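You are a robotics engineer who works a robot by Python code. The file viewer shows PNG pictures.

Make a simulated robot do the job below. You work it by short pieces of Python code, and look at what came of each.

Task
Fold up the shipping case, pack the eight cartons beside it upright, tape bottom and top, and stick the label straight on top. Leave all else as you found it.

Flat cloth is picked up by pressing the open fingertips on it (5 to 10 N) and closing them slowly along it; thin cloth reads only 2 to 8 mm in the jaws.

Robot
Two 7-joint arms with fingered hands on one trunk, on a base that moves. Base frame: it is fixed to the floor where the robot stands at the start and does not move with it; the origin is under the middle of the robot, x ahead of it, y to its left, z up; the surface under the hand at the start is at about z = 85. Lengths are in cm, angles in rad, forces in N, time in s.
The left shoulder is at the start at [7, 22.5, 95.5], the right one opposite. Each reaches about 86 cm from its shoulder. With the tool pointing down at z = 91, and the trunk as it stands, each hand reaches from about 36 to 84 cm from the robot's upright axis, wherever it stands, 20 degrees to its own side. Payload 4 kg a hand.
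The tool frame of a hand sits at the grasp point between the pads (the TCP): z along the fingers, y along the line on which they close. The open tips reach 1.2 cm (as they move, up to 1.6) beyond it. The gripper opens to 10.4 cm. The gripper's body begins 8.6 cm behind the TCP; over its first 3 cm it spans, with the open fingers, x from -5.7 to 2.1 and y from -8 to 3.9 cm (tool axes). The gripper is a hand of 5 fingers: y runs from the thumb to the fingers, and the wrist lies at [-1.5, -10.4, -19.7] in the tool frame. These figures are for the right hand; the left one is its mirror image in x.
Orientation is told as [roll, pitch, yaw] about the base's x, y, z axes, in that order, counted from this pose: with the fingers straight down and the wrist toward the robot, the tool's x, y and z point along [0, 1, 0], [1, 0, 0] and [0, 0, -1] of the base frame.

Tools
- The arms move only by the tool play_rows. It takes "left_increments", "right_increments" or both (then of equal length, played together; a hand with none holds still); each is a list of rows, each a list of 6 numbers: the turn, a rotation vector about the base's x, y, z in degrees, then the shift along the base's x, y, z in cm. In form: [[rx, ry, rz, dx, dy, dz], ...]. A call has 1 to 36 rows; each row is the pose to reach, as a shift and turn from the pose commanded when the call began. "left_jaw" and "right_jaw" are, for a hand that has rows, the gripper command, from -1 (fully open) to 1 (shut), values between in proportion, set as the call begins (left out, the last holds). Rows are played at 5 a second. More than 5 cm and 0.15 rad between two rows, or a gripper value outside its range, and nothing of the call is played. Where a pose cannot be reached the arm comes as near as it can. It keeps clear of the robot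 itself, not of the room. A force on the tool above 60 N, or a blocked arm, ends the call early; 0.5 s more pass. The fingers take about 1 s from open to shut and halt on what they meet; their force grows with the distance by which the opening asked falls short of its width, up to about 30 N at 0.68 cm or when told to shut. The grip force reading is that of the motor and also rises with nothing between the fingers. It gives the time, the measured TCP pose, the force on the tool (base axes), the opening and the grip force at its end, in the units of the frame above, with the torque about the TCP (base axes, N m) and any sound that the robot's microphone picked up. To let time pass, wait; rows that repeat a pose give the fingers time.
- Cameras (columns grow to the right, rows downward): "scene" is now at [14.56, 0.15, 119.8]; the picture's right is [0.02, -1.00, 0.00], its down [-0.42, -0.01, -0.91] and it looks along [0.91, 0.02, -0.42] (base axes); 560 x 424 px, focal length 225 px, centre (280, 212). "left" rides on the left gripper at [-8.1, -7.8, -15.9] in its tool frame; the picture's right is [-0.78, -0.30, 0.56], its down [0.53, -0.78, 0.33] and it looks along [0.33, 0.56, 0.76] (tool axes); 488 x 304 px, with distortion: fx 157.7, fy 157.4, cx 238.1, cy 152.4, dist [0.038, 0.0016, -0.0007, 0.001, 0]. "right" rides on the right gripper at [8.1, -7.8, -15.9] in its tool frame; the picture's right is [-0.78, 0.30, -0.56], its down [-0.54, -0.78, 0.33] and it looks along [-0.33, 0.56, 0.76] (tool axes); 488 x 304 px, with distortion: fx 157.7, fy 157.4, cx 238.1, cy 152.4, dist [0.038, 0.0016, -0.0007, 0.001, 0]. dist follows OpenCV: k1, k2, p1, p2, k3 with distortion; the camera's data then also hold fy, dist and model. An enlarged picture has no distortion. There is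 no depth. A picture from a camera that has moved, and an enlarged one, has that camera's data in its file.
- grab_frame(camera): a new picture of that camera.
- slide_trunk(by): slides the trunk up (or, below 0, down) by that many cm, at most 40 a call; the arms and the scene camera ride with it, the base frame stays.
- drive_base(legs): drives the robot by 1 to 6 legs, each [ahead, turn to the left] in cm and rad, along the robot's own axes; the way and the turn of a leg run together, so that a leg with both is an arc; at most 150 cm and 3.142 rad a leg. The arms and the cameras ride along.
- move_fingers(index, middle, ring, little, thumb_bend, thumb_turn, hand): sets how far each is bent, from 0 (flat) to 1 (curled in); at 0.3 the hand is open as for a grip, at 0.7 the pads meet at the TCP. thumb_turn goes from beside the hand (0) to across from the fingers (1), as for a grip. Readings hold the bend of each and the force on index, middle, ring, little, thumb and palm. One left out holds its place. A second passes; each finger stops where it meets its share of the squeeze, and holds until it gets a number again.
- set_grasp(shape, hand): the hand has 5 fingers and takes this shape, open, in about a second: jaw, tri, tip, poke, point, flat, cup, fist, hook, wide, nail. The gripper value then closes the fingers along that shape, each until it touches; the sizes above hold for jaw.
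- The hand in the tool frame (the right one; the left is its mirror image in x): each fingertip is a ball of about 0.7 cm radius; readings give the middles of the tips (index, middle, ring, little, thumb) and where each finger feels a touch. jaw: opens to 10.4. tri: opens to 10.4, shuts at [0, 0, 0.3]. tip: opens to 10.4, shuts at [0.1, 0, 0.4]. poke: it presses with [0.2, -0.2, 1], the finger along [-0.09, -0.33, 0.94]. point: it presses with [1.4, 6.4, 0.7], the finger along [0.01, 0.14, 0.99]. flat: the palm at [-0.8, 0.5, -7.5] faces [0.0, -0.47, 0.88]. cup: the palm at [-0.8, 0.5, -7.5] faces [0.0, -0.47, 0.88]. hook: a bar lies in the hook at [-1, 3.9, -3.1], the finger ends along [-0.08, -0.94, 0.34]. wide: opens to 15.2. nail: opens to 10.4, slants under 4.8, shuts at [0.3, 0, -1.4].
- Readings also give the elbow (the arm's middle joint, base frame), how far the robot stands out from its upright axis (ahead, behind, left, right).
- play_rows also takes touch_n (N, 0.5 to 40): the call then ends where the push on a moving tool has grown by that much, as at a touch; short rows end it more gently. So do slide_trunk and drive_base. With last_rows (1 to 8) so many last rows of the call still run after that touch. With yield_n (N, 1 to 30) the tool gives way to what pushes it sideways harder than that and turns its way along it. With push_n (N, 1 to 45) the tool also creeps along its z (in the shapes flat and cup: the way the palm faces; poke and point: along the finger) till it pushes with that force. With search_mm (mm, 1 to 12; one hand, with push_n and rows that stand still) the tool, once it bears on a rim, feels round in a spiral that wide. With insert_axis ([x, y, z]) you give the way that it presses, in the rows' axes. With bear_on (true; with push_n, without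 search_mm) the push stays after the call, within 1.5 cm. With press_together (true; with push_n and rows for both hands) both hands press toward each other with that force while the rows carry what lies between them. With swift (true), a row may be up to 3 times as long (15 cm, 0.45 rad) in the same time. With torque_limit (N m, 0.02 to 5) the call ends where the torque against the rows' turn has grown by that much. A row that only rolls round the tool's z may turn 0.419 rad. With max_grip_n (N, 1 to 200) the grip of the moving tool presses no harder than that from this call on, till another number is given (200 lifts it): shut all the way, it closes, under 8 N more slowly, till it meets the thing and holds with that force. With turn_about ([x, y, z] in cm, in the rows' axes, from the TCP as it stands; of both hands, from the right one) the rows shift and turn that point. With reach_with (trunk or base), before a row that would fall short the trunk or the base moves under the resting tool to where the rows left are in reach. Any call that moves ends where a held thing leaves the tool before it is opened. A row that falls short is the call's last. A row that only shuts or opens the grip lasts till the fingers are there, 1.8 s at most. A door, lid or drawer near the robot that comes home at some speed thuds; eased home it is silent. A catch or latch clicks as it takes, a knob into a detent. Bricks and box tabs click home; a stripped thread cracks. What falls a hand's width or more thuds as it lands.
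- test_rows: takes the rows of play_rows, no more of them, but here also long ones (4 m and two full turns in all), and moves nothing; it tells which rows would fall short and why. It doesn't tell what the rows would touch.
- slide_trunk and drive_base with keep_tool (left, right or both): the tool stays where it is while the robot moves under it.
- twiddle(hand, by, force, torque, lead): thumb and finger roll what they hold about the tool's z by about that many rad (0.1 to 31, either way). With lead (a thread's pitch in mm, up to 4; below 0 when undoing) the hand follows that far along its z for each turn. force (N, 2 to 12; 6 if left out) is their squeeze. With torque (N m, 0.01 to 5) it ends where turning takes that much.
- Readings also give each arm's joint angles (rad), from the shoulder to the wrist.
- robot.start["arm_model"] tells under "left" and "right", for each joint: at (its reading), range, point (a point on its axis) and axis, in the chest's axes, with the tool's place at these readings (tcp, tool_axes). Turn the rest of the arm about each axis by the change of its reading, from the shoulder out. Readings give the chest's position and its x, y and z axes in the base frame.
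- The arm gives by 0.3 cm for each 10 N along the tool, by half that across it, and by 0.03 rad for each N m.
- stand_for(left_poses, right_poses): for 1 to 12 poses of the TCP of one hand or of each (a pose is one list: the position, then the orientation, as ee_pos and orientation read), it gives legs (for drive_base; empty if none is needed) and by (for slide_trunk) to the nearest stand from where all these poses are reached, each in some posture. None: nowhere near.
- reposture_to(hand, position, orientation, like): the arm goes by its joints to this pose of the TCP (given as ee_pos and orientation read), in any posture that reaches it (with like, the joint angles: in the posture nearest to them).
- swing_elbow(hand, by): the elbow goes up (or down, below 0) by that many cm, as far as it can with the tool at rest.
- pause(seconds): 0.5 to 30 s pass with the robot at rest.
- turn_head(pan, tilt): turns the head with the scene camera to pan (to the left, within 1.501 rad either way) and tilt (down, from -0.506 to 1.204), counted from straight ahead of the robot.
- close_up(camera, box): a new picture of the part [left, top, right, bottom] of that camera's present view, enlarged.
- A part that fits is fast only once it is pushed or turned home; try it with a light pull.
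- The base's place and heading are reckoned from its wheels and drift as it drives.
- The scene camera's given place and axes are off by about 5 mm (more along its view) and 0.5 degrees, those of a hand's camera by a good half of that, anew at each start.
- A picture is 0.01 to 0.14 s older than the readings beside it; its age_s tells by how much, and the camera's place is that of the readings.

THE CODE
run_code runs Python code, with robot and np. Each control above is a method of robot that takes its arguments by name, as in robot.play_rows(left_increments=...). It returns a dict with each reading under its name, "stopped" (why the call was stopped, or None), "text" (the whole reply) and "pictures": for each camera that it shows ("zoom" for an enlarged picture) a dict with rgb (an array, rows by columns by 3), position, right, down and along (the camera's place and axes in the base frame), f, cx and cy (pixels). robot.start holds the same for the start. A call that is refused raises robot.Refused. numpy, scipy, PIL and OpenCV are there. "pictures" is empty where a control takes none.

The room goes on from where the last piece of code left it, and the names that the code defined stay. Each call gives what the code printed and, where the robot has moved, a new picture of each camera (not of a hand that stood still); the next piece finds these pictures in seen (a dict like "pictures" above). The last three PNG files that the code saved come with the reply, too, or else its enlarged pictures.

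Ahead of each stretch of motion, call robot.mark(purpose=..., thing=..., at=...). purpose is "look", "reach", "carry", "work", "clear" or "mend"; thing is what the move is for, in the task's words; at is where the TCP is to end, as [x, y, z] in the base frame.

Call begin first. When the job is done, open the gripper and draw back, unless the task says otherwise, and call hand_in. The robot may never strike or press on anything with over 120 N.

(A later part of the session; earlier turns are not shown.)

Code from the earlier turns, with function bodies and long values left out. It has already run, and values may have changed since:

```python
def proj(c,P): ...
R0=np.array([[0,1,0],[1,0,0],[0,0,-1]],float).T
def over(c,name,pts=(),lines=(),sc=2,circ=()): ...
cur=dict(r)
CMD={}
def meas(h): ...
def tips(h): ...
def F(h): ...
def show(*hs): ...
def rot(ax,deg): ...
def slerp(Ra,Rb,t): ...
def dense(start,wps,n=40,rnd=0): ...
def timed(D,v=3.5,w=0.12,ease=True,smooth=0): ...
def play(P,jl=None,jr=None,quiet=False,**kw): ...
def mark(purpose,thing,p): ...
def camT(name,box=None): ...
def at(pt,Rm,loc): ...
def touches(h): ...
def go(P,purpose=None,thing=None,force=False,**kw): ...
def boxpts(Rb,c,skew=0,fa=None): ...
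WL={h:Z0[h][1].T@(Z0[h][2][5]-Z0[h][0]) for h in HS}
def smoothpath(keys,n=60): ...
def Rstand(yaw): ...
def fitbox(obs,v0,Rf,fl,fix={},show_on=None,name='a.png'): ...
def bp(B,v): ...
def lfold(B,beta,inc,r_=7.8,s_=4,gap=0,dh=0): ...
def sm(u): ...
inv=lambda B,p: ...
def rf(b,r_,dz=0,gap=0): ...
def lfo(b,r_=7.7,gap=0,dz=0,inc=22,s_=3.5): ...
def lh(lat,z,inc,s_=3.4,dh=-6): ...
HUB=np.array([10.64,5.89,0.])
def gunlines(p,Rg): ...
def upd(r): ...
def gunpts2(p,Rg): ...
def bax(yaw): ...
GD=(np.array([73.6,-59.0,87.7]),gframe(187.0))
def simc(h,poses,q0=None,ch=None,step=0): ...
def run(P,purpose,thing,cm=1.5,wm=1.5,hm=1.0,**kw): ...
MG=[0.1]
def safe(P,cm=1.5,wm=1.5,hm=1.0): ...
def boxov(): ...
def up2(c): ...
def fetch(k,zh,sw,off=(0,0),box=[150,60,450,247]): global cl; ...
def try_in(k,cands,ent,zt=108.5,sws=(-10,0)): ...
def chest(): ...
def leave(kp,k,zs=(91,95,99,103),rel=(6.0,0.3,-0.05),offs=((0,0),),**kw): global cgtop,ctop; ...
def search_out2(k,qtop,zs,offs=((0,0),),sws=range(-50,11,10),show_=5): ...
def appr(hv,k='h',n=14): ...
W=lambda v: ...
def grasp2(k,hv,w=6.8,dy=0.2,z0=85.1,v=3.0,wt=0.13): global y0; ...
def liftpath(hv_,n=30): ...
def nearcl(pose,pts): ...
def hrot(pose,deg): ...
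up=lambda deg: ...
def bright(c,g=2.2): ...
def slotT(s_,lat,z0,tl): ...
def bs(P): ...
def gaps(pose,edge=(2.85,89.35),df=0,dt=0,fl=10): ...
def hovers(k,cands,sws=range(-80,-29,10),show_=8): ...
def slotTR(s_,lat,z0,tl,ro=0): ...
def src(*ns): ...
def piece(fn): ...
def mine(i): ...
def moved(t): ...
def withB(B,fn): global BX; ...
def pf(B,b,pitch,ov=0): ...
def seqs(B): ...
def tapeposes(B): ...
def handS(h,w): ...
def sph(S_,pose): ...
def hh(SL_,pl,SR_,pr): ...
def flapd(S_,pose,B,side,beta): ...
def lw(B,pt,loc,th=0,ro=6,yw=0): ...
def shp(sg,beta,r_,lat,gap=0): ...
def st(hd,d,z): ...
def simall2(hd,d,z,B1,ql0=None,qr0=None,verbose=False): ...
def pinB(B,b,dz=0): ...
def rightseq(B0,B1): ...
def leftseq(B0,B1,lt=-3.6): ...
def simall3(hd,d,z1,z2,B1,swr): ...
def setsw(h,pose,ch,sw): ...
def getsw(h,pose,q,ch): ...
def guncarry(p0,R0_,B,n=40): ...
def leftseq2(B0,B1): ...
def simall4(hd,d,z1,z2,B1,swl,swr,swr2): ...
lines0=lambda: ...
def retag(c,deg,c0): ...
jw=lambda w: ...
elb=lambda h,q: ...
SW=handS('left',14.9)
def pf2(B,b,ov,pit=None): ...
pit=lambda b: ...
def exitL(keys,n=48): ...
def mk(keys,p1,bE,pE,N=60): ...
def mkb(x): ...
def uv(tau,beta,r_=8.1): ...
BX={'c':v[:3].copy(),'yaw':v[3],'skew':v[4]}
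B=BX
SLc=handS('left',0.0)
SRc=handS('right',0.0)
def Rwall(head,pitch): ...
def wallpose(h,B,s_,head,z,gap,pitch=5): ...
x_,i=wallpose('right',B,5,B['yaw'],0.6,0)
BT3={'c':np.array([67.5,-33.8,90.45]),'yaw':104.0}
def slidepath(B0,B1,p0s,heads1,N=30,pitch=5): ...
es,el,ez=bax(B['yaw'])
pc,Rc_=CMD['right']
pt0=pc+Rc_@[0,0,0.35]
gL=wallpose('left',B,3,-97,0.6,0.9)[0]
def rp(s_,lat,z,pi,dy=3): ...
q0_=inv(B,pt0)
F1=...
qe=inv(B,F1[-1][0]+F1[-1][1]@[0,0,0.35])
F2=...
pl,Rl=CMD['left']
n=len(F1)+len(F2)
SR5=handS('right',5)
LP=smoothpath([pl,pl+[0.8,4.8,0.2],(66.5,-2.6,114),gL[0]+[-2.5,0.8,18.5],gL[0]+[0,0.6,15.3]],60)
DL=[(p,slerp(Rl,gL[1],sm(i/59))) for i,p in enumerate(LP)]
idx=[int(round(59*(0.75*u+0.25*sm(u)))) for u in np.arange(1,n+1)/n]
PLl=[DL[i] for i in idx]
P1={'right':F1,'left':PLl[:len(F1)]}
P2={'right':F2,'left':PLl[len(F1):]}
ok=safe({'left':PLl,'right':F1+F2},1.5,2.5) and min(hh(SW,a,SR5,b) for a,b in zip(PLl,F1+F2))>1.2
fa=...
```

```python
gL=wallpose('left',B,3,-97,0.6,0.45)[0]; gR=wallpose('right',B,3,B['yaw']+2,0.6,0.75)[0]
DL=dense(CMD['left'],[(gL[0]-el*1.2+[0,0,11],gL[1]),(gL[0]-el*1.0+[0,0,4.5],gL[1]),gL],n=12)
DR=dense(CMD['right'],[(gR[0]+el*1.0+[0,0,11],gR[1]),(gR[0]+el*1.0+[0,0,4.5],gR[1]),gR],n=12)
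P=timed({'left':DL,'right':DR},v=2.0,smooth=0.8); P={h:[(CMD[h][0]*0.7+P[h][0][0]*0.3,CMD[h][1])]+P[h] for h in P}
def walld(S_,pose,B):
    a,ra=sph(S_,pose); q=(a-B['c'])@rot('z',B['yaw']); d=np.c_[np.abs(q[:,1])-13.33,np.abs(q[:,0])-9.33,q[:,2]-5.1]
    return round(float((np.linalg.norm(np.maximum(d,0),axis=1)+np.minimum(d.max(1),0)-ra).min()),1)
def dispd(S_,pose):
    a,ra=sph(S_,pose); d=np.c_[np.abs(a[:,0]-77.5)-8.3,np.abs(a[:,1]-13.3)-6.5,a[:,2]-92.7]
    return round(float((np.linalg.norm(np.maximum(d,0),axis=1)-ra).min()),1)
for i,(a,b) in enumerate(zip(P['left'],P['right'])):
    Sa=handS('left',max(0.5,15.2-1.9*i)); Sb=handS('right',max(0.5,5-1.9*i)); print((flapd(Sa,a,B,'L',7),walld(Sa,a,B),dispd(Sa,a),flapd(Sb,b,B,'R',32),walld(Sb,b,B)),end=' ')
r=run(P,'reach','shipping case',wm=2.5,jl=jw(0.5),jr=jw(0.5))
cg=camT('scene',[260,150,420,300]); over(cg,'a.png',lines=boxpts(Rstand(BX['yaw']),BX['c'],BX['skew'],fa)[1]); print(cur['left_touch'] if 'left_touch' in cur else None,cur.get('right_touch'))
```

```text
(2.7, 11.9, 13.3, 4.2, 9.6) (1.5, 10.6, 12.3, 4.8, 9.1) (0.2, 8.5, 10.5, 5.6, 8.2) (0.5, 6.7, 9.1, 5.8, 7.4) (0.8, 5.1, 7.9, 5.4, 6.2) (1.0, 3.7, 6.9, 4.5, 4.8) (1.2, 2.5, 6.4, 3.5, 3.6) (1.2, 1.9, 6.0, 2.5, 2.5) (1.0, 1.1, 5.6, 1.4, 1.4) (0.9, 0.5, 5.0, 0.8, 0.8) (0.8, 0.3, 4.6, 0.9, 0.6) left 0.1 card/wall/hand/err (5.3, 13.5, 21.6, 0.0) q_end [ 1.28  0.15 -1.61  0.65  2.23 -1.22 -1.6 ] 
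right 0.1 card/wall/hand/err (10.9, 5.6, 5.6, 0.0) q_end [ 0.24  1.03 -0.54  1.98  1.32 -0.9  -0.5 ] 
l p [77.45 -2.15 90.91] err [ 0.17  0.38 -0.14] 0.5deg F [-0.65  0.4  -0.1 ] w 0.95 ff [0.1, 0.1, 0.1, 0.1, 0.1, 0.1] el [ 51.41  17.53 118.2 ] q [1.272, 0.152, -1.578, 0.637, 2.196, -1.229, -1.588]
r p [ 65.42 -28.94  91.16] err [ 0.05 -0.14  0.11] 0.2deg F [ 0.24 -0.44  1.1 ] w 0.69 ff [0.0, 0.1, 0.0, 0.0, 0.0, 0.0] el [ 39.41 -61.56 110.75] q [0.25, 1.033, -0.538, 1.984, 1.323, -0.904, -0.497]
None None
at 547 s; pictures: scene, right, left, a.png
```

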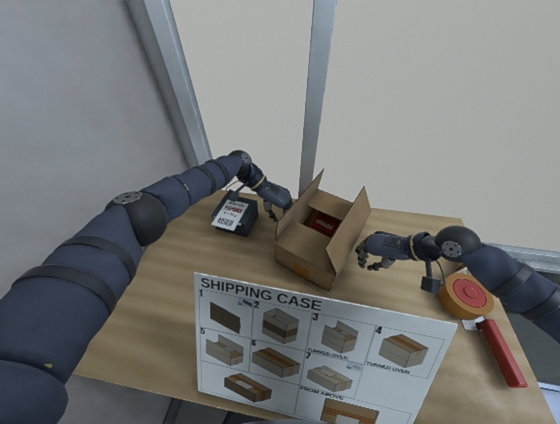

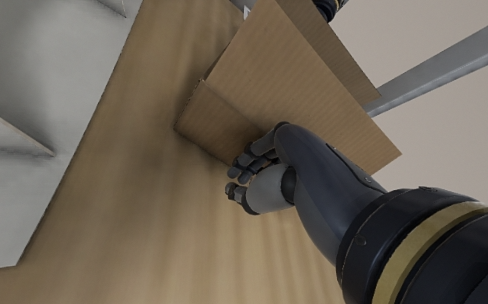

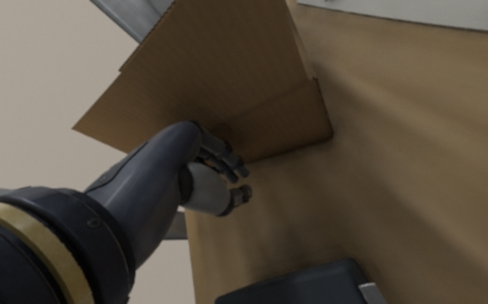

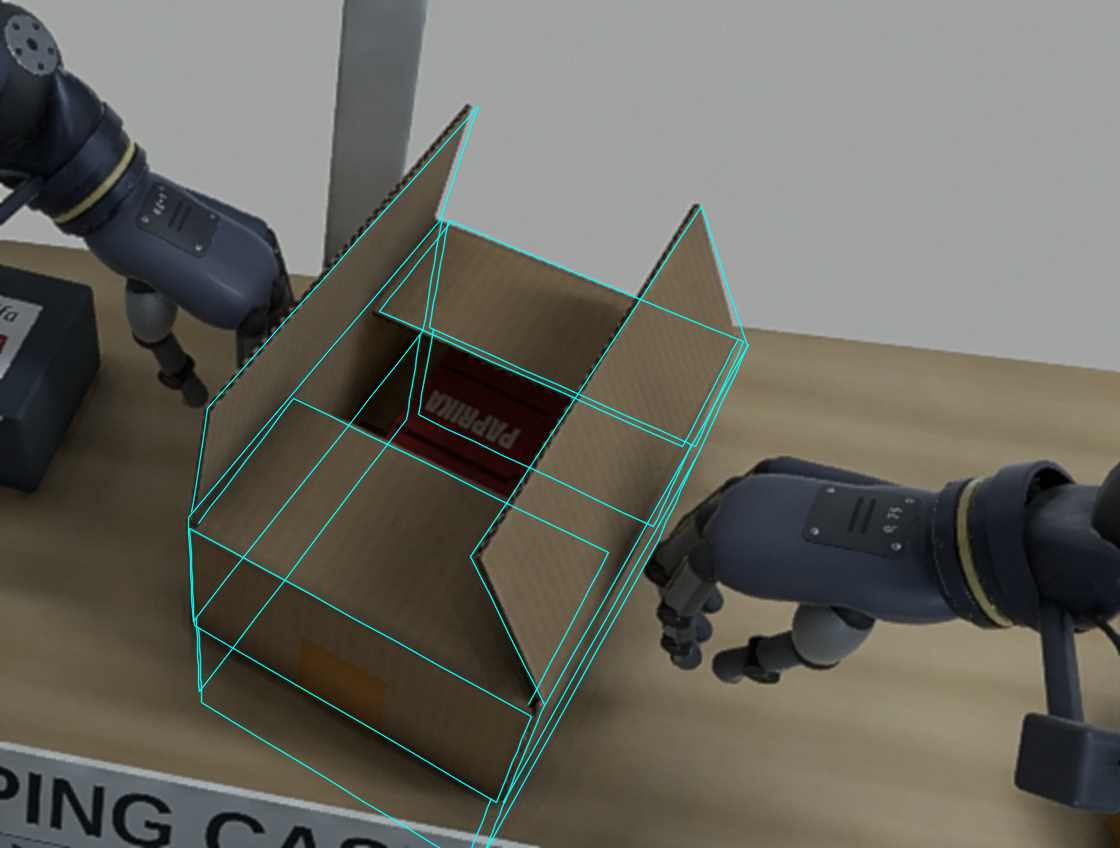

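```python
mark('reach','shipping case',CMD['right'][0]-el*0.8)
r=play({h:[CMD[h]]*6 for h in ('left','right')},press_together=True,push_n=10); print(r['text'][:300])
for h in ('left','right'): print(h,inv(B,meas(h)[0]),[None if t is None else inv(B,t).round(1) for t in touches(h)],(rot('z',-B['yaw'])@F(h))[[1,0,2]]*[1,-1,1])
cg=camT('scene',[260,150,420,300]); over(cg,'a.png',lines=boxpts(Rstand(BX['yaw']),BX['c'],BX['skew'],fa)[1])
```

```text
l p [76.79 -3.33 90.91] err [0. 0. 0.] 0.0deg F [ 4.42  7.83 -0.7 ] w 0.45 ff [0.1, 9.0, 0.0, 0.0, 0.0, 0.1] el [ 51.23  18.18 118.01] q [1.271, 0.173, -1.578, 0.712, 2.18, -1.187, -1.536]
r p [ 65.88 -27.54  91.23] err [0. 0. 0.] 0.0deg F [ -6.6  -10.23   1.8 ] w 0.5 ff [0.1, 12.1, 0.0, 0.0, 0.0, 0.0] el [ 39.78 -60.52 110.15] q [0.279, 0.993, -0.555, 1.972, 1.29, -0.92, -0.478]
time: 549.0
left_ee_pos: [76.46, 8.16, 90.91]
left_orientation: [-0.001, -0.084, -1.524]
left_contact_force: [3.2, 8.4, -0.7]
left_mean force: [1.21, 3.52, 0.08]
left_torque: [-0.24, 0.11, 0.24]
left_width: 0.45
left_grip_force: 0.0
left_shape: wide
left_bend: [0.69, 0.7, 0.68, 0.68, 0.68, 1.0]
left
left [  3.11 -13.36   0.46] [None, array([ 1. , -9.7,  3.9]), None, None, None] [-0.79 -8.95 -0.7 ]
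right [ 3.05 13.2   0.78] [None, array([2. , 9. , 4.2]), None, None, None] [ 1.79 12.04  1.8 ]
at 549 s; pictures: scene, right, left, a.png
```

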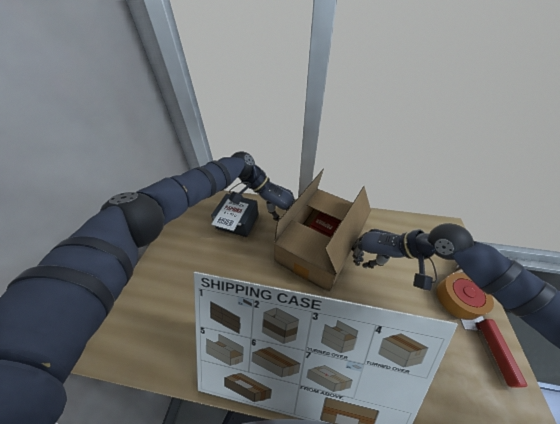

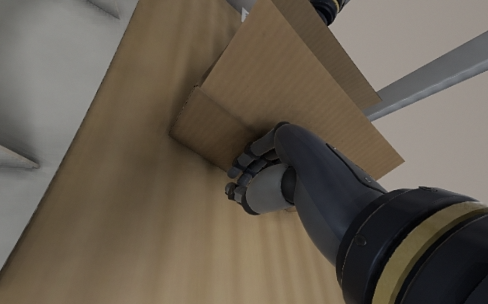

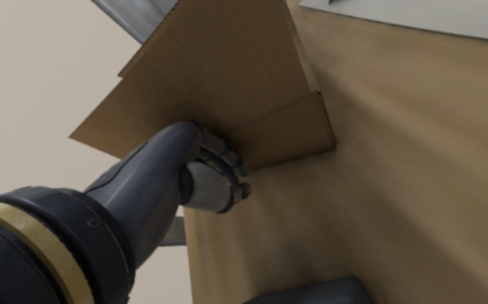

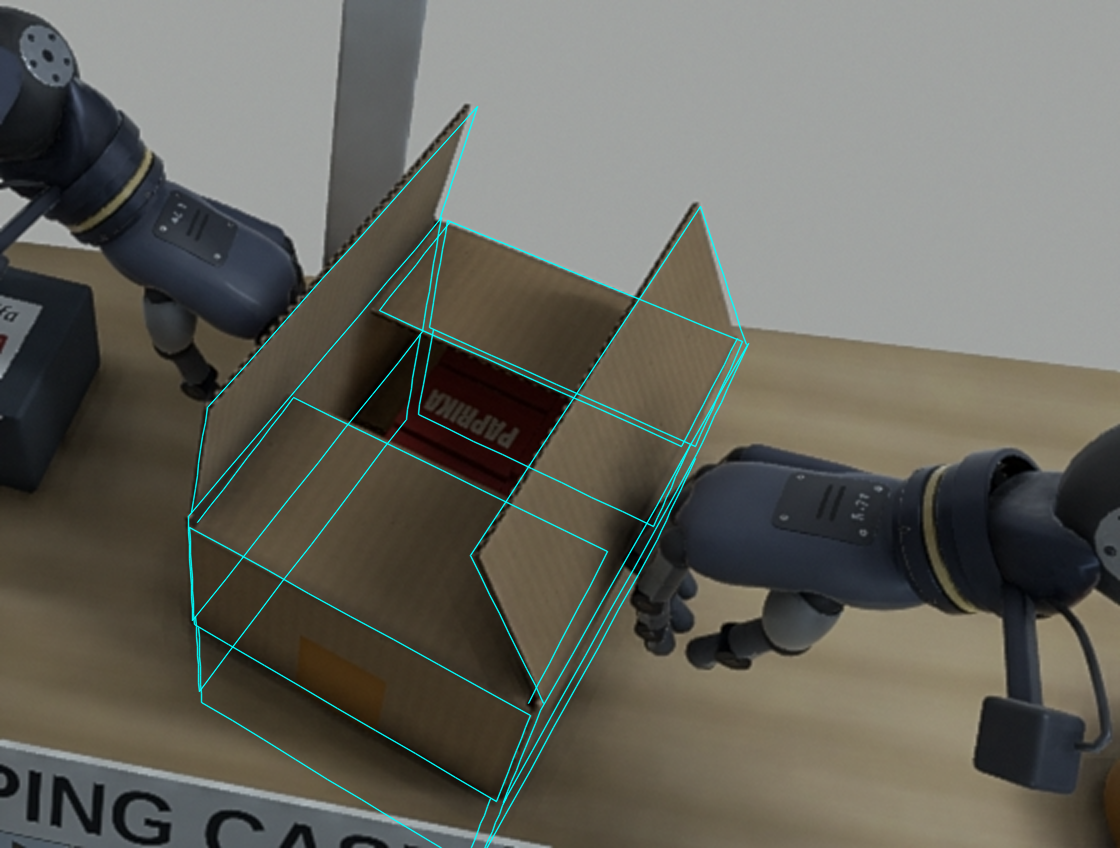

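```python
def slide2(B0,B1,headL,N=30):
    D={}
    for h in ('left','right'):
        p,Rm=CMD[h]; t=[x for x in touches(h) if x is not None][0]; loc=meas(h)[1].T@(t-meas(h)[0]); tb=inv(B0,p+Rm@loc); h0=np.degrees(np.arctan2(Rm[1,1],Rm[0,1])); L_=[]
        for u in np.linspace(0,1,N):
            Bn={'c':B0['c']+(B1['c']-B0['c'])*u,'yaw':B0['yaw']+(B1['yaw']-B0['yaw'])*u}
            dy=(headL-h0)*u if h=='left' else (B1['yaw']-B0['yaw'])*u
            L_.append(at(bp(Bn,tb),rot('z',dy)@Rm,loc))
        D[h]=L_
    return D
u=0.45; Bm={'c':B['c']+(BT3['c']-B['c'])*u,'yaw':B['yaw']+(BT3['yaw']-B['yaw'])*u}
P=timed(slide2(B,Bm,-92),v=1.7,w=0.06); print(len(P['left']))
r=run(P,'carry','shipping case to the taping place',wm=2.5,press_together=True,push_n=12)
for h in ('left','right'): print(h,[None if t is None else inv(Bm,t).round(1) for t in touches(h)],(rot('z',-Bm['yaw'])@F(h))[[1,0,2]]*[1,-1,1])
cg=camT('scene',[280,160,440,310]); over(cg,'a.png',lines=boxpts(Rstand(Bm['yaw']),Bm['c'],BX['skew'],fa)[1])
```

```text
7
left 0.1 card/wall/hand/err (5.9, 14.0, 14.8, 0.0) q_end [ 1.28  0.27 -1.68  1.18  2.06 -0.88 -1.15] 
right 0.1 card/wall/hand/err (11.0, 6.0, 8.1, 0.0) q_end [ 0.26  1.12 -0.46  1.73  1.78 -1.11 -1.16] 
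l p [ 70.79 -10.06  90.91] err [0. 0. 0.] 0.0deg F [-0.23 -0.17  0.  ] w 0.62 ff [0.0, 0.5, 0.0, 0.1, 0.1, 0.1] el [ 49.96  21.29 117.81] q [1.265, 0.274, -1.644, 1.178, 2.037, -0.913, -1.164]
r p [ 66.52 -37.72  91.21] err [0. 0. 0.] 0.0deg F [-1.2   0.08  0.3 ] w 0.7 ff [0.0, 0.0, 0.0, 0.0, 0.0, 0.0] el [ 38.98 -63.29 113.69] q [0.253, 1.121, -0.45, 1.723, 1.78, -1.119, -1.166]
left [None, array([ 0.6, -9.6,  3.8]), None, None, None] [0.21 0.19 0.  ]
right [] [1.2  0.07 0.3 ]
at 551 s; pictures: scene, right, left, a.png
```

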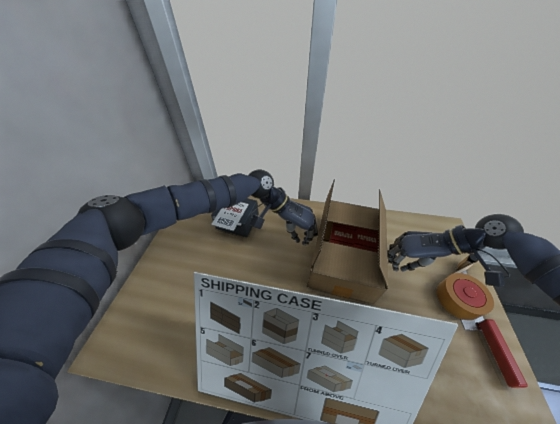

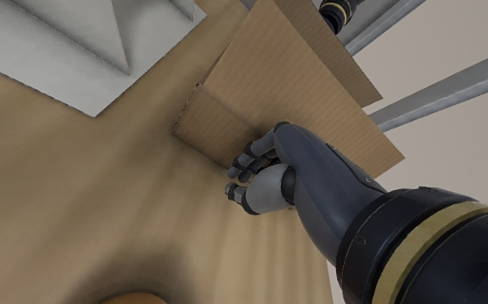

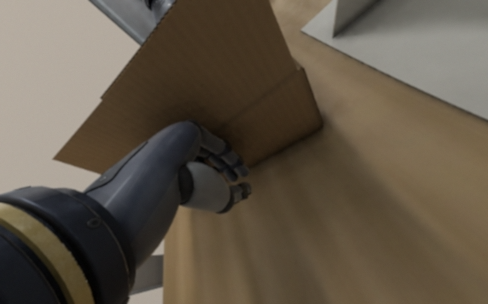

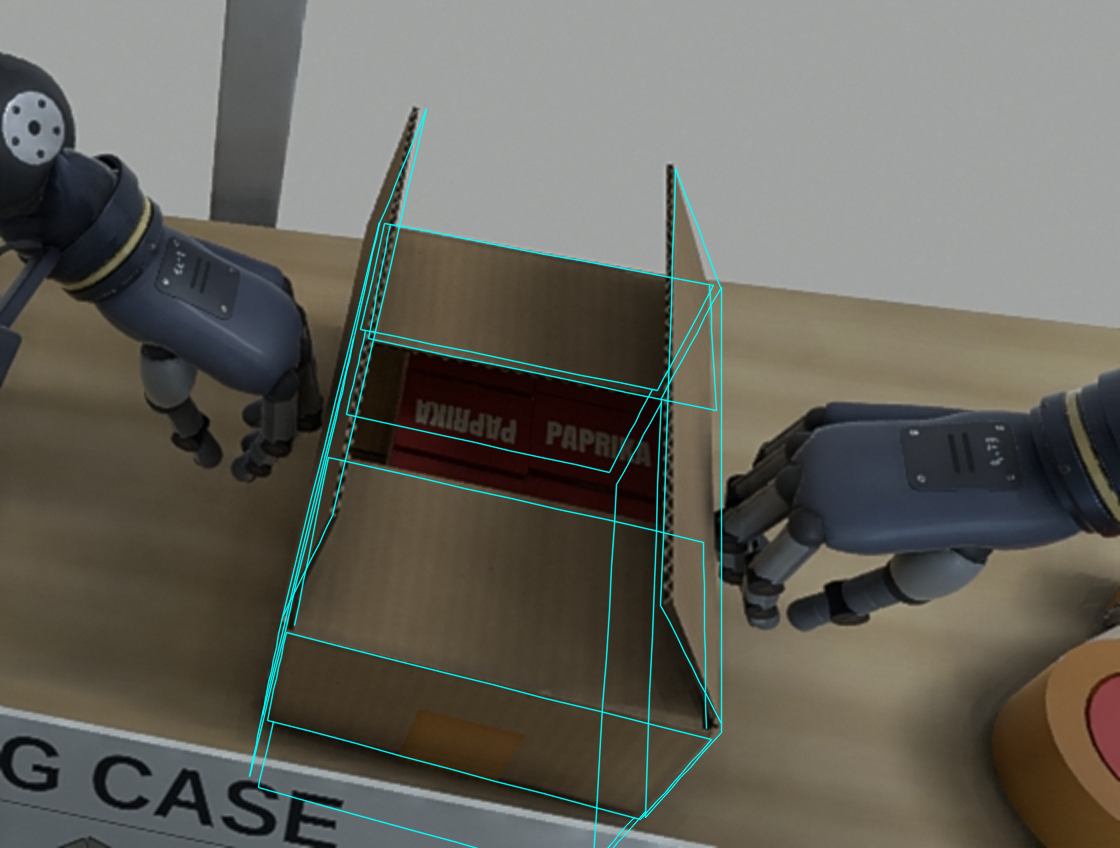

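```python
def slide3(B0,B1,headL,N=30):
    D={}
    for h in ('left','right'):
        p,Rm=CMD[h]; loc=np.array([1.05 if h=='left' else -1.05,4.0,-3.6]); tb=inv(B0,p+Rm@loc); h0=np.degrees(np.arctan2(Rm[1,1],Rm[0,1])); L_=[]
        for u in np.linspace(0,1,N):
            Bn={'c':B0['c']+(B1['c']-B0['c'])*u,'yaw':B0['yaw']+(B1['yaw']-B0['yaw'])*u}
            dy=(headL-h0)*u if h=='left' else (B1['yaw']-B0['yaw'])*u
            L_.append(at(bp(Bn,tb),rot('z',dy)@Rm,loc))
        D[h]=L_
    return D
BT3={'c':np.array([67.4,-33.8,90.45]),'yaw':104.0}
P=timed(slide3(Bm,BT3,-85),v=1.7,w=0.06); P={h:[CMD[h]]*3+P[h] for h in P}
gp_=gunpts2(*GD); a,ra=sph(SRc,P['right'][-1]); print('hand-gun',(np.linalg.norm(a[:,None]-gp_[None],axis=2).min(1)-ra).min(),'lowest',(a[:,2]-ra).min())
hubc=GD[0]+GD[1]@HUB; print('to roll',(np.hypot(np.maximum(np.linalg.norm(a[:,:2]-hubc[:2],axis=1)-5.4,0),np.maximum(a[:,2]-90.8,0))-ra).min())
r=run(P,'carry','shipping case to the taping place',wm=2.5,press_together=True,push_n=12)
for h in ('left','right'): print(h,[None if t is None else inv(BT3,t).round(1) for t in touches(h)],(rot('z',-BT3['yaw'])@F(h))[[1,0,2]]*[1,-1,1])
cg=camT('scene',[310,180,470,330]); over(cg,'a.png',lines=boxpts(Rstand(BT3['yaw']),BT3['c'],BX['skew'],fa)[1])
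```

```text
hand-gun 2.222382532445553 lowest 90.10098349328732
to roll 1.7749710989971004
left 0.1 card/wall/hand/err (5.7, 13.6, 6.9, 0.0) q_end [ 1.37  0.18 -1.88  1.53  1.71 -0.53 -0.47] 
right 0.1 card/wall/hand/err (13.2, 5.9, 14.7, 0.0) q_end [ 0.44  1.09 -0.48  1.31  1.87 -1.58 -1.73] 
l p [ 62.55 -20.08  90.82] err [0. 0. 0.] 0.0deg F [0.15 1.7  0.5 ] w 0.62 ff [0.0, 0.9, 0.1, 0.1, 0.1, 0.0] el [ 51.28  19.27 119.71] q [1.339, 0.201, -1.841, 1.541, 1.648, -0.555, -0.445]
r p [ 67.92 -47.9   91.19] err [0. 0. 0.] 0.0deg F [0.85 0.28 0.  ] w 0.71 ff [0.0, 0.0, 0.1, 0.0, 0.0, 0.0] el [ 42.04 -61.86 113.4 ] q [0.443, 1.073, -0.469, 1.306, 1.857, -1.592, -1.73]
left [None, array([ 0.8, -9.8,  3.8]), None, None, None] [-0.56 -1.61  0.5 ]
right [] [-0.89 -0.06  0.  ]
at 554 s; pictures: scene, right, left, a.png
```

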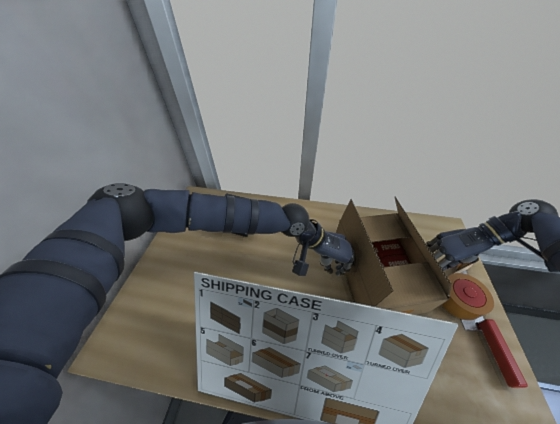

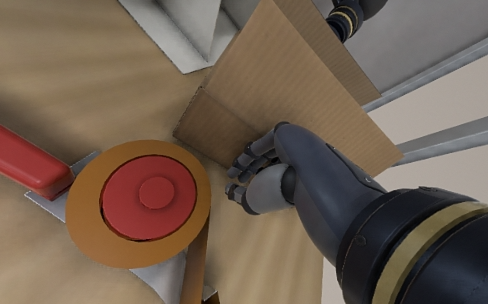

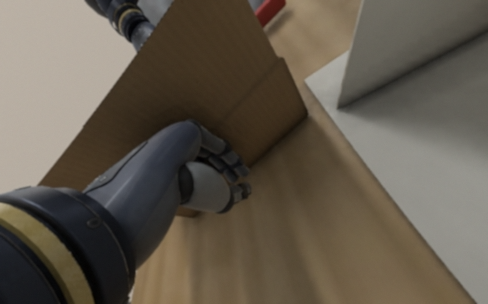

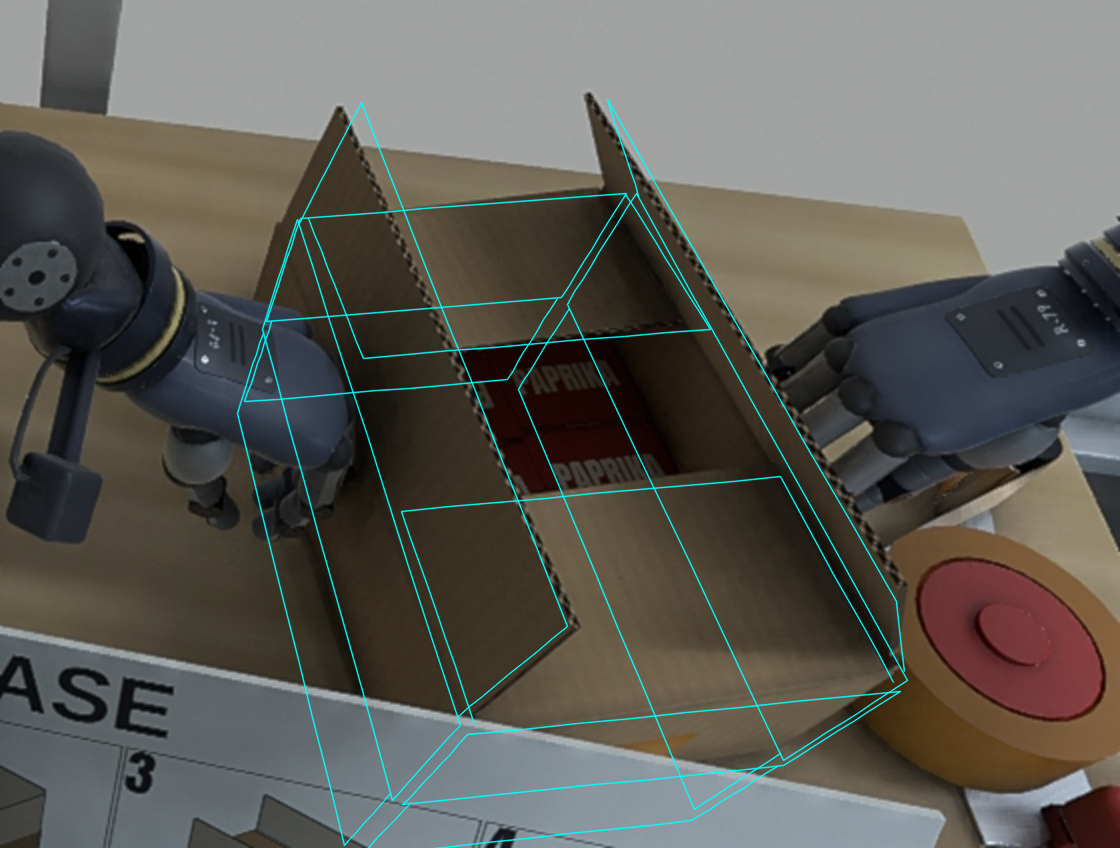

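```python
cr=camT('right'); cl=camT('left')
obs=[(('y-',1,-1,'t'),cg,337,108),(('y-',1,1,'t'),cg,574,627),(('y-',1,-1,'w'),cg,275,226),(('y+',1,-1,'ti'),cg,585,95),(('y+',1,1,'t'),cg,908,585),(('x+',1,1,'w'),cg,897,675),
 (('y+',1,-1,'t'),cr,807,316),(('y+',1,1,'w'),cr,400,177),(('y+',-1,1,'w'),cr,347,268),(('y-',1,-1,'ti'),cr,762,195),
 (('y-',1,1,'w'),cl,561,113),(('y-',-1,1,'w'),cl,614,230)]
v,Pn=fitbox(obs,[*BT3['c'],107,-1.73,0,0,7,32],Rstand,[('y-',1),('y+',1)],fix={2:90.45,5:0,6:0})
print([(proj(c_,Pn[k_])*2-[u,w]).round(0).tolist() for k_,c_,u,w in obs])
BX={'c':v[:3].copy(),'yaw':v[3],'skew':v[4]}; B=BX; fa={('x+',1):88,('x-',1):88,('y+',1):v[8],('y-',1):v[7]}; Lb=boxpts(Rstand(BX['yaw']),BX['c'],BX['skew'],fa)[1]
over(cg,'a.png',lines=Lb); over(cr,'b.png',lines=Lb+gunlines(*GD)); over(cl,'c.png',lines=Lb)
```

```text
fit [ 67.53 -33.31  90.45 107.04  -1.07   0.     0.     6.77  29.5 ] res 3.3
[[1.0, -3.0], [-0.0, 0.0], [2.0, -4.0], [-2.0, -1.0], [-0.0, 2.0], [0.0, -0.0], [7.0, -6.0], [2.0, -1.0], [-2.0, 4.0], [5.0, -3.0], [2.0, -0.0], [2.0, -4.0]]
at 554 s; pictures: a.png, b.png, c.png
```

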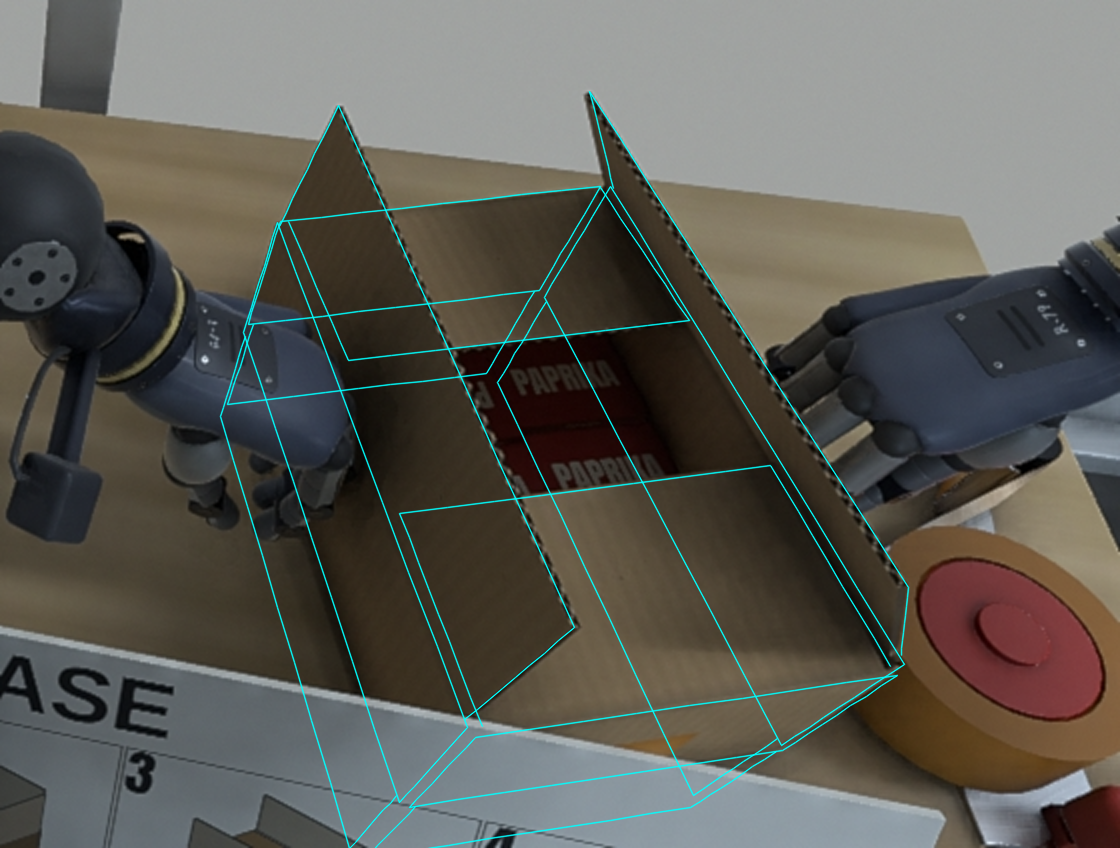

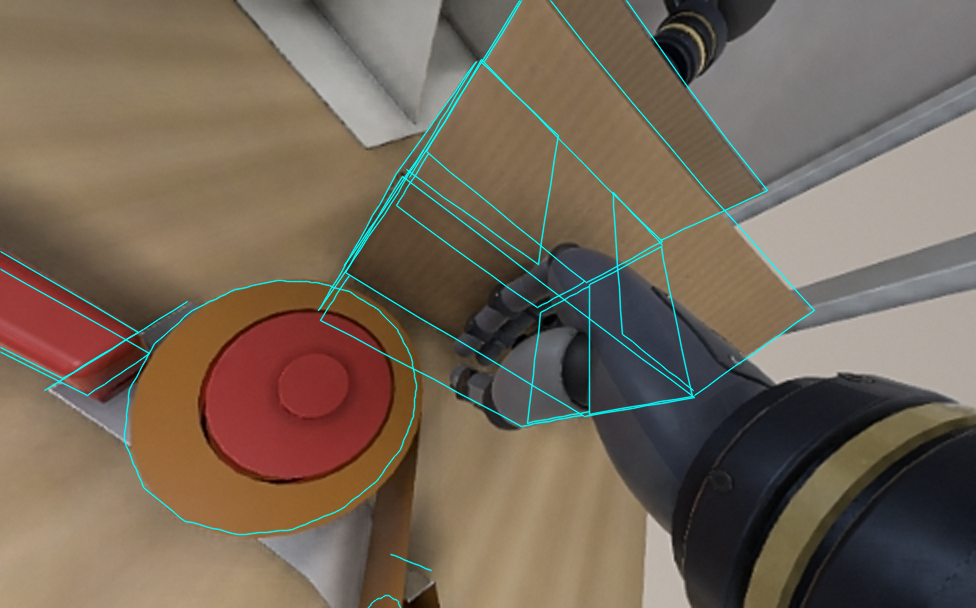

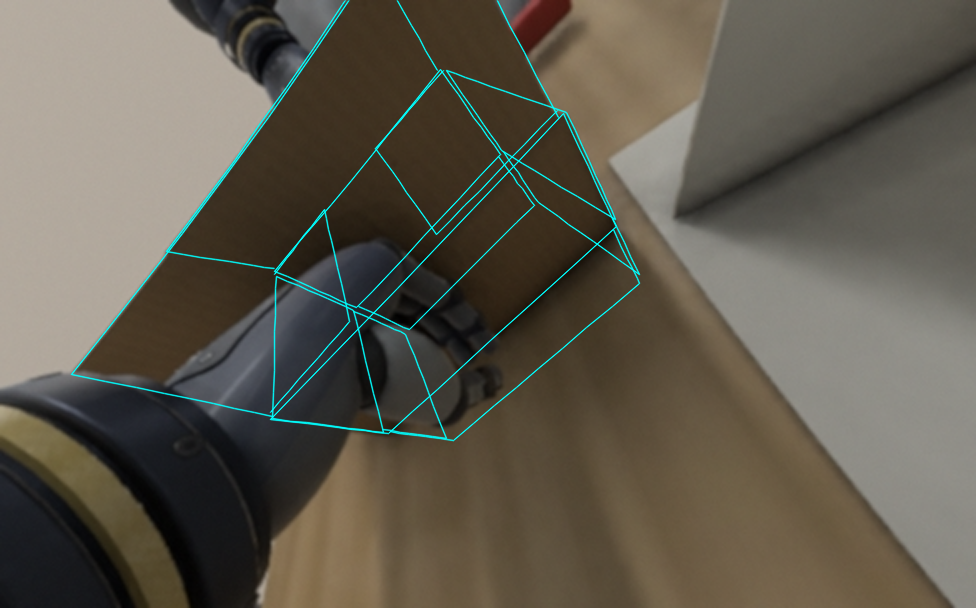

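```python
es,el,ez=bax(B['yaw']); pr,Rr=CMD['right']; hv=rf(30,6.9,gap=1.8)
P0={'right':[(pr+el*0.4+[0,0,1.0],Rr),(pr+el*0.9+[0,0,3.2],slerp(Rr,hv[1],0.2)),(pr+el*1.2+[0,0,5.5],slerp(Rr,hv[1],0.45))]}
mid=(P0['right'][-1][0]*0.45+hv[0]*0.55+el*0.5,slerp(Rr,hv[1],0.8))
PR=[mid,hv,rf(30,6.9,gap=1.0),rf(30,6.9,gap=0.3)]+[rf(b,r_) for b,r_ in ((35,6.9),(43,6.7),(52,6.5),(62,6.3),(72,6.15),(82,6.05),(89,6.0))]+[rf(90,6.0,dz=-0.45),rf(90,6.0,dz=-0.85),rf(90,6.0,dz=-1.0),rf(90,6.0,dz=-1.0),rf(90,6.0,dz=-1.0)]
pl,Rl=CMD['left']; tgL=lfo(7,gap=1.6,inc=24); print(inv(B,pl),inv(B,tgL[0]))
Lp=timed({'left':dense((pl,Rl),[(pl-el*2.0+[0,0,2.0],slerp(Rl,tgL[1],0.2)),tgL],n=12)},v=2.2,smooth=0.8)['left']
PL=([CMD['left']]*16+Lp)[-len(PR):]; print(len(Lp))
for i,b in enumerate(PR[:5]): print(flapd(handS('right',min(10.4,0.7+2.1*(i+1))),b,B,'R',30),end=' ')
if safe({'right':P0['right']+PR,'left':PL},1.5,2.5):
    r=go(P0,'reach','long top flap of the case',quiet=True)
    r=go({'right':PR,'left':PL},'work','long top flap of the case',jr=jw(10.4),max_grip_n=200)
    print([None if t is None else inv(B,t).round(1) for t in touches('right')],np.array(cur['right_fingertips'])[1])
    fa[('y+',1)]=90; cg=camT('scene',[310,180,470,330]); over(cg,'a.png',lines=boxpts(Rstand(BX['yaw']),BX['c'],BX['skew'],fa)[1])
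```

```text
[  0.88 -14.1    0.37] [  3.45 -21.28  10.41]
7
3.6 3.2 1.9 0.6 -0.7 right 0.1 card/wall/hand/err (11.0, 6.1, 24.9, 0.0) q_end [ 0.52  0.93 -0.43  1.19  1.99 -1.66 -1.75] 
left 0.1 card/wall/hand/err (5.1, 8.4, 1.3, 0.0) q_end [ 1.59  0.45 -1.85  1.97  1.5  -0.6  -0.03] 
r p [ 70.72 -41.07  94.22] err [0.05 0.2  0.33] 1.1deg F [-1.18 -1.14  5.  ] w 9.85 ff [0.3, 5.7, 0.0, 0.0, 0.0, 0.0] el [ 44.83 -58.96 111.13] q [0.527, 0.927, -0.426, 1.183, 2.0, -1.658, -1.751]
l p [ 57.83 -14.13 100.84] err [-0.16 -0.16 -0.02] 0.3deg F [-0.51 -0.02 -0.1 ] w 0.57 ff [0.0, 0.0, 0.0, 0.0, 0.0, 0.0] el [ 48.92  26.72 127.63] q [1.573, 0.445, -1.836, 1.967, 1.494, -0.614, -0.035]
[array([-0.1,  2.6,  5.1]), array([-1.6,  2.2,  5.1]), None, None, None] [-1.09  5.94  0.37]
at 560 s; pictures: scene, right, left, a.png
```

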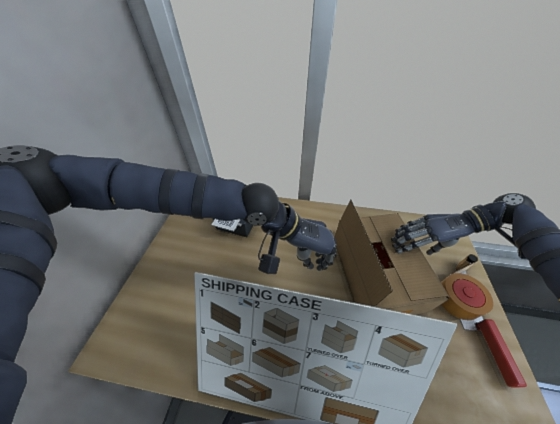

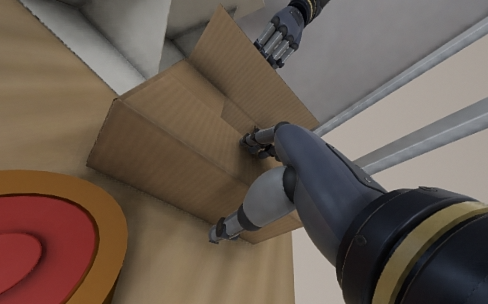

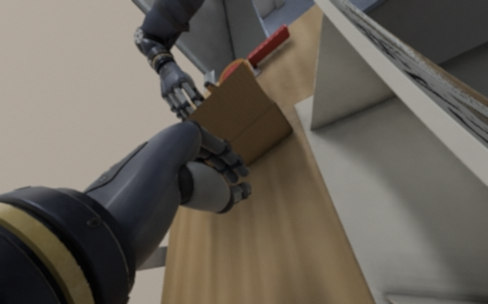

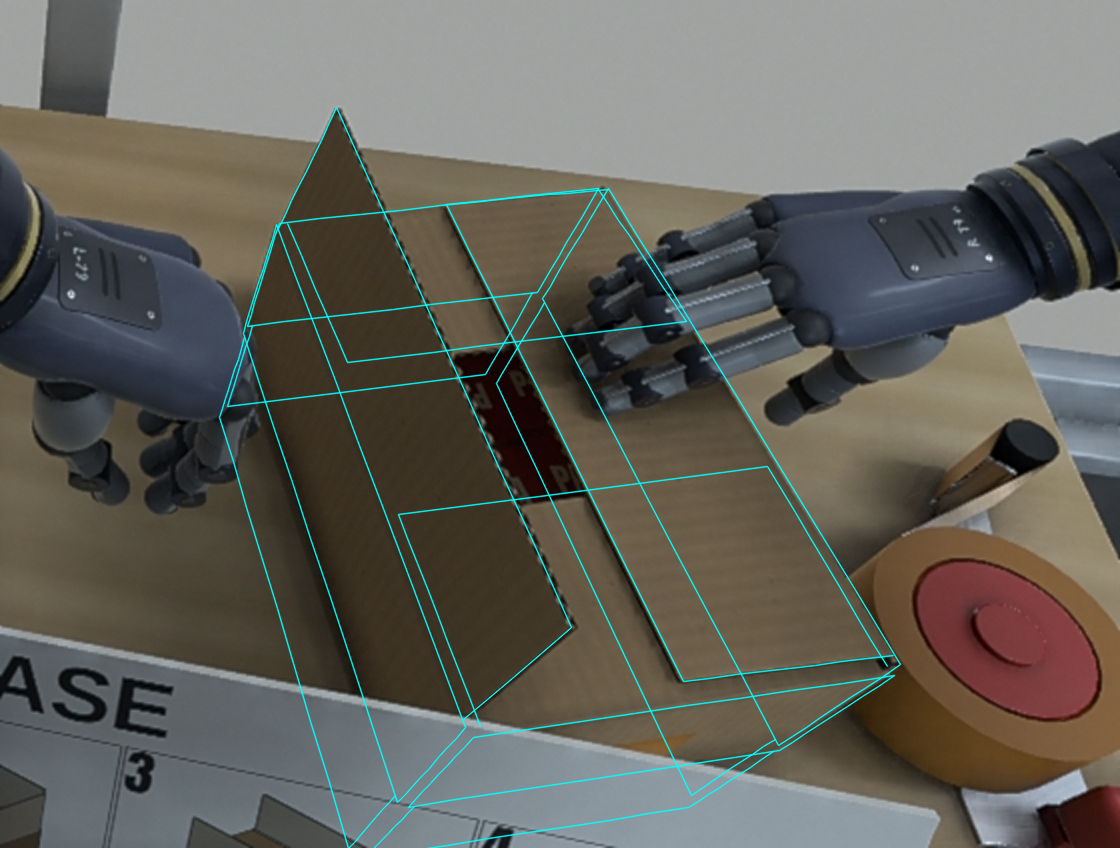

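```python
mark('reach','long top flap of the case',CMD['left'][0])
upd(robot.set_grasp(shape='flat',hand='left')); FTn=np.array(cur['left_fingertips']); print(FTn.round(1),cur['left_finger forces'])
def lfo2(b,r_=7.7,gap=0,inc=22,s_=2.6,dh=-9): return lfold(BX,b,inc,r_=r_,s_=s_,gap=gap,dh=dh)
def lh2(lat,z,inc): return lh(lat,z,inc,s_=2.6,dh=-9)
PL=[lfo2(7,gap=0.9,inc=23.5,s_=3.2,dh=-7),lfo2(7,gap=0.2,inc=23,s_=2.9,dh=-8)]+[lfo2(b,r_=r_,inc=22-4*b/65) for b,r_ in ((12,7.7),(20,7.7),(29,7.7),(38,7.7),(47,7.8),(56,7.9),(65,8.1))]
PL2=[lh2(*k_) for k_ in ((-1.2,9.0,17),(-0.5,8.4,15.5),(0.2,7.7,14),(0.8,6.9,12.5),(1.1,6.2,11),(1.15,5.6,10),(1.15,5.15,10))]
MG[0]=0.1; q_,o=simc('left',PL+PL2+[lh2(-5.6,5.6,10)],step=3); print(o)
print([inv(B,x[0]+x[1]@FTn[4]).round(1) for x in PL[::4]+PL2[-1:]])
```

```text
[[-1.1  9.3 -2.2]
 [ 1.2 10.2 -1.4]
 [ 3.2  9.1 -1.7]
 [ 5.7  6.8 -2.9]
 [-4.4  5.4 -4.6]] [0.0, 0.0, 0.1, 0.0, 0.1, 0.0]
l 2 e0.0 el [ 49.65  25.41 125.68] wr [ 59.76  -3.07 118.48] card 8.5 wall 9.8 hand 2.8 [ 1.51  0.4  -1.8   1.85  1.62 -0.59 -0.24]
l 5 e0.0 el [ 50.89  22.67 124.3 ] wr [ 60.68  -5.84 116.77] card 7.8 wall 12.5 hand 3.0 [ 1.47  0.31 -1.8   1.76  1.6  -0.55 -0.23]
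l 8 e0.0 el [ 51.6   19.99 122.01] wr [ 61.49  -8.27 113.72] card 6.4 wall 15.2 hand 3.8 [ 1.4   0.22 -1.81  1.65  1.58 -0.5  -0.26]
l 11 e0.0 el [ 51.41  18.3  118.95] wr [ 62.04  -9.57 110.29] card 4.4 wall 16.9 hand 5.7 [ 1.31  0.17 -1.8   1.55  1.61 -0.44 -0.37]
l 14 e0.0 el [ 50.33  17.58 115.35] wr [ 62.21  -9.71 106.43] card 2.4 wall 17.6 hand 7.7 [ 1.19  0.16 -1.76  1.47  1.67 -0.39 -0.55]
l 16 e0.0 el [ 48.07  23.74 115.85] wr [ 60.23  -3.25 106.43] card 3.2 wall 11.5 hand 5.7 [ 1.19  0.36 -1.77  1.64  1.68 -0.38 -0.6 ]
(2.2, 8.9, 2.4, 0.0)
[array([  8. , -16.1,  15.2]), array([  7.1, -12.6,  14.3]), array([ 7.1, -8.6, 11.2]), array([ 7.1, -5.6,  6.1])]
at 560 s; pictures: scene, left
```

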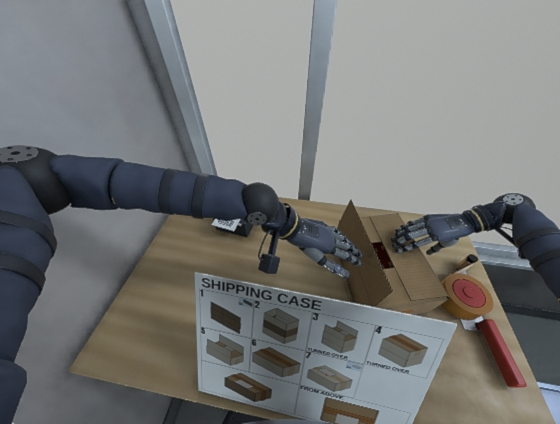

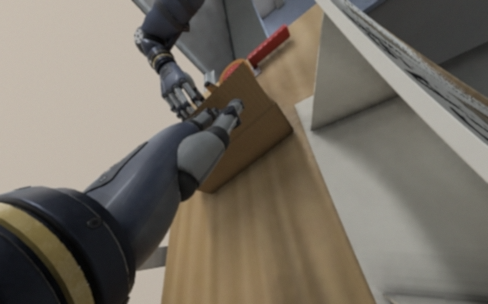

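```python
mark('reach','long top flap of the case',PL[0][0])
upd(robot.swing_elbow(hand='left',by=4.5)); show('left'); FTn=np.array(cur['left_fingertips']); print(FTn.round(1))
q_,o=simc('left',PL+PL2+[lh2(1.25,3.4,10.5),lh2(-5.6,4.6,10)]); print(o)
r=run({'right':[rf(90,6.0,dz=d) for d in (-1.35,-1.7,-1.7)],'left':[PL[0],PL[0],PL[0]]},'work','long top flap of the case',wm=2.5)
print([None if t is None else inv(B,t).round(1) for t in touches('right')],inv(B,tips('left')[1]))
```

```text
l p [ 57.87 -14.11 100.87] err [-0.13 -0.13  0.01] 0.3deg F [-0.77 -0.39 -0.7 ] w 9.59 ff [0.1, 0.1, 0.1, 0.0, 0.1, 0.0] el [ 49.57  25.53 131.84] q [1.728, 0.396, -2.004, 1.967, 1.587, -0.461, -0.028]
[[-1.2  9.6 -2.5]
 [ 1.1 10.6 -2. ]
 [ 3.3  9.8 -2.4]
 [ 5.5  7.7 -3.6]
 [-4.1  5.7 -4.8]]
(2.4, 10.1, 2.4, 0.0)
right 0.1 card/wall/hand/err (10.9, 10.4, 26.0, 0.0) q_end [ 0.52  0.92 -0.44  1.18  1.98 -1.65 -1.76] 
left 0.1 card/wall/hand/err (9.6, 10.1, 2.4, 0.0) q_end [ 1.71  0.39 -1.99  1.93  1.63 -0.46 -0.1 ] 
r p [ 70.55 -41.14  94.  ] err [-0.12  0.13  0.81] 2.1deg F [-0.29 -2.59 13.9 ] w 9.91 ff [3.3, 11.1, 0.0, 0.0, 0.1, 0.0] el [ 44.58 -58.73 110.6 ] q [0.522, 0.92, -0.419, 1.168, 2.009, -1.663, -1.766]
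l p [ 58.39 -14.67 100.61] err [-0.28 -0.15 -0.07] 0.4deg F [ 0.78 -0.22 -1.1 ] w 9.59 ff [0.0, 0.1, 0.1, 0.1, 0.0, 0.1] el [ 49.67  24.8  131.22] q [1.705, 0.382, -1.988, 1.932, 1.62, -0.463, -0.079]
[array([-0. ,  2.7,  5. ]), array([-1.4,  2.2,  5. ]), None, None, None] [  3.36 -10.03  12.92]
at 562 s; pictures: scene, left
```

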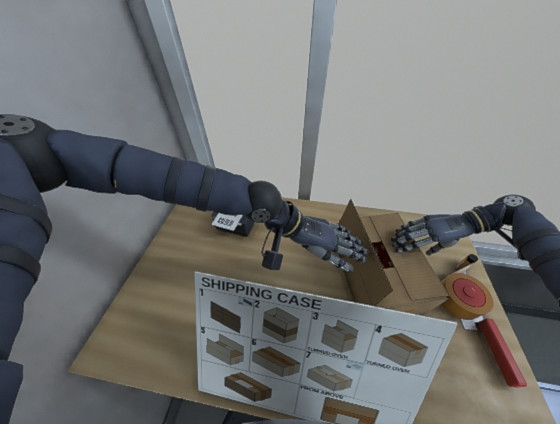

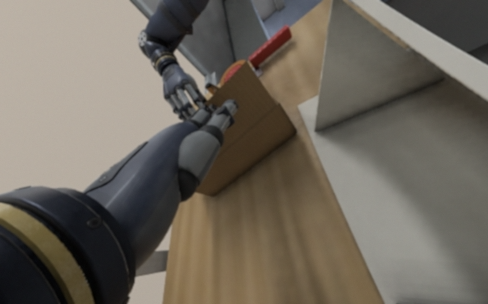

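```python
r=run({'left':PL[1:]},'work','long top flap of the case',wm=2.5); show('right')
print([None if t is None else inv(B,t).round(1) for t in touches('left')],np.array([inv(B,t) for t in tips('left')]).round(1))
fa[('y-',1)]=65; cg=camT('scene',[310,180,470,330]); over(cg,'a.png',lines=boxpts(Rstand(BX['yaw']),BX['c'],BX['skew'],fa)[1])
```

```text
left 0.1 card/wall/hand/err (7.8, 10.5, 2.7, 0.0) q_end [ 1.51  0.19 -1.94  1.65  1.7  -0.39 -0.29] 
l p [ 61.91 -22.02  96.47] err [-0.03  0.06  0.33] 0.4deg F [-2.28  2.97  3.2 ] w 9.59 ff [0.0, 4.5, 0.0, 0.0, 0.0, 0.0] el [ 52.33  19.23 124.57] q [1.485, 0.199, -1.913, 1.641, 1.703, -0.41, -0.312]
r p [ 70.47 -40.91  94.16] err [-0.2   0.37  0.97] 2.3deg F [ 0.1   0.69 15.8 ] w 9.49 ff [7.3, 9.2, 0.0, 0.0, 0.0, 0.0] el [ 44.66 -58.12 111.28] q [0.522, 0.915, -0.421, 1.162, 2.009, -1.662, -1.772]
[None, array([ 2.6, -1.9,  9.8]), None, None, None] [[ 4.7 -3.7 10.2]
 [ 2.5 -2.1 10.2]
 [ 0.3 -2.8 10.1]
 [-2.3 -4.7 10.9]
 [ 6.9 -8.4 11.8]]
at 565 s; pictures: scene, right, left, a.png
```

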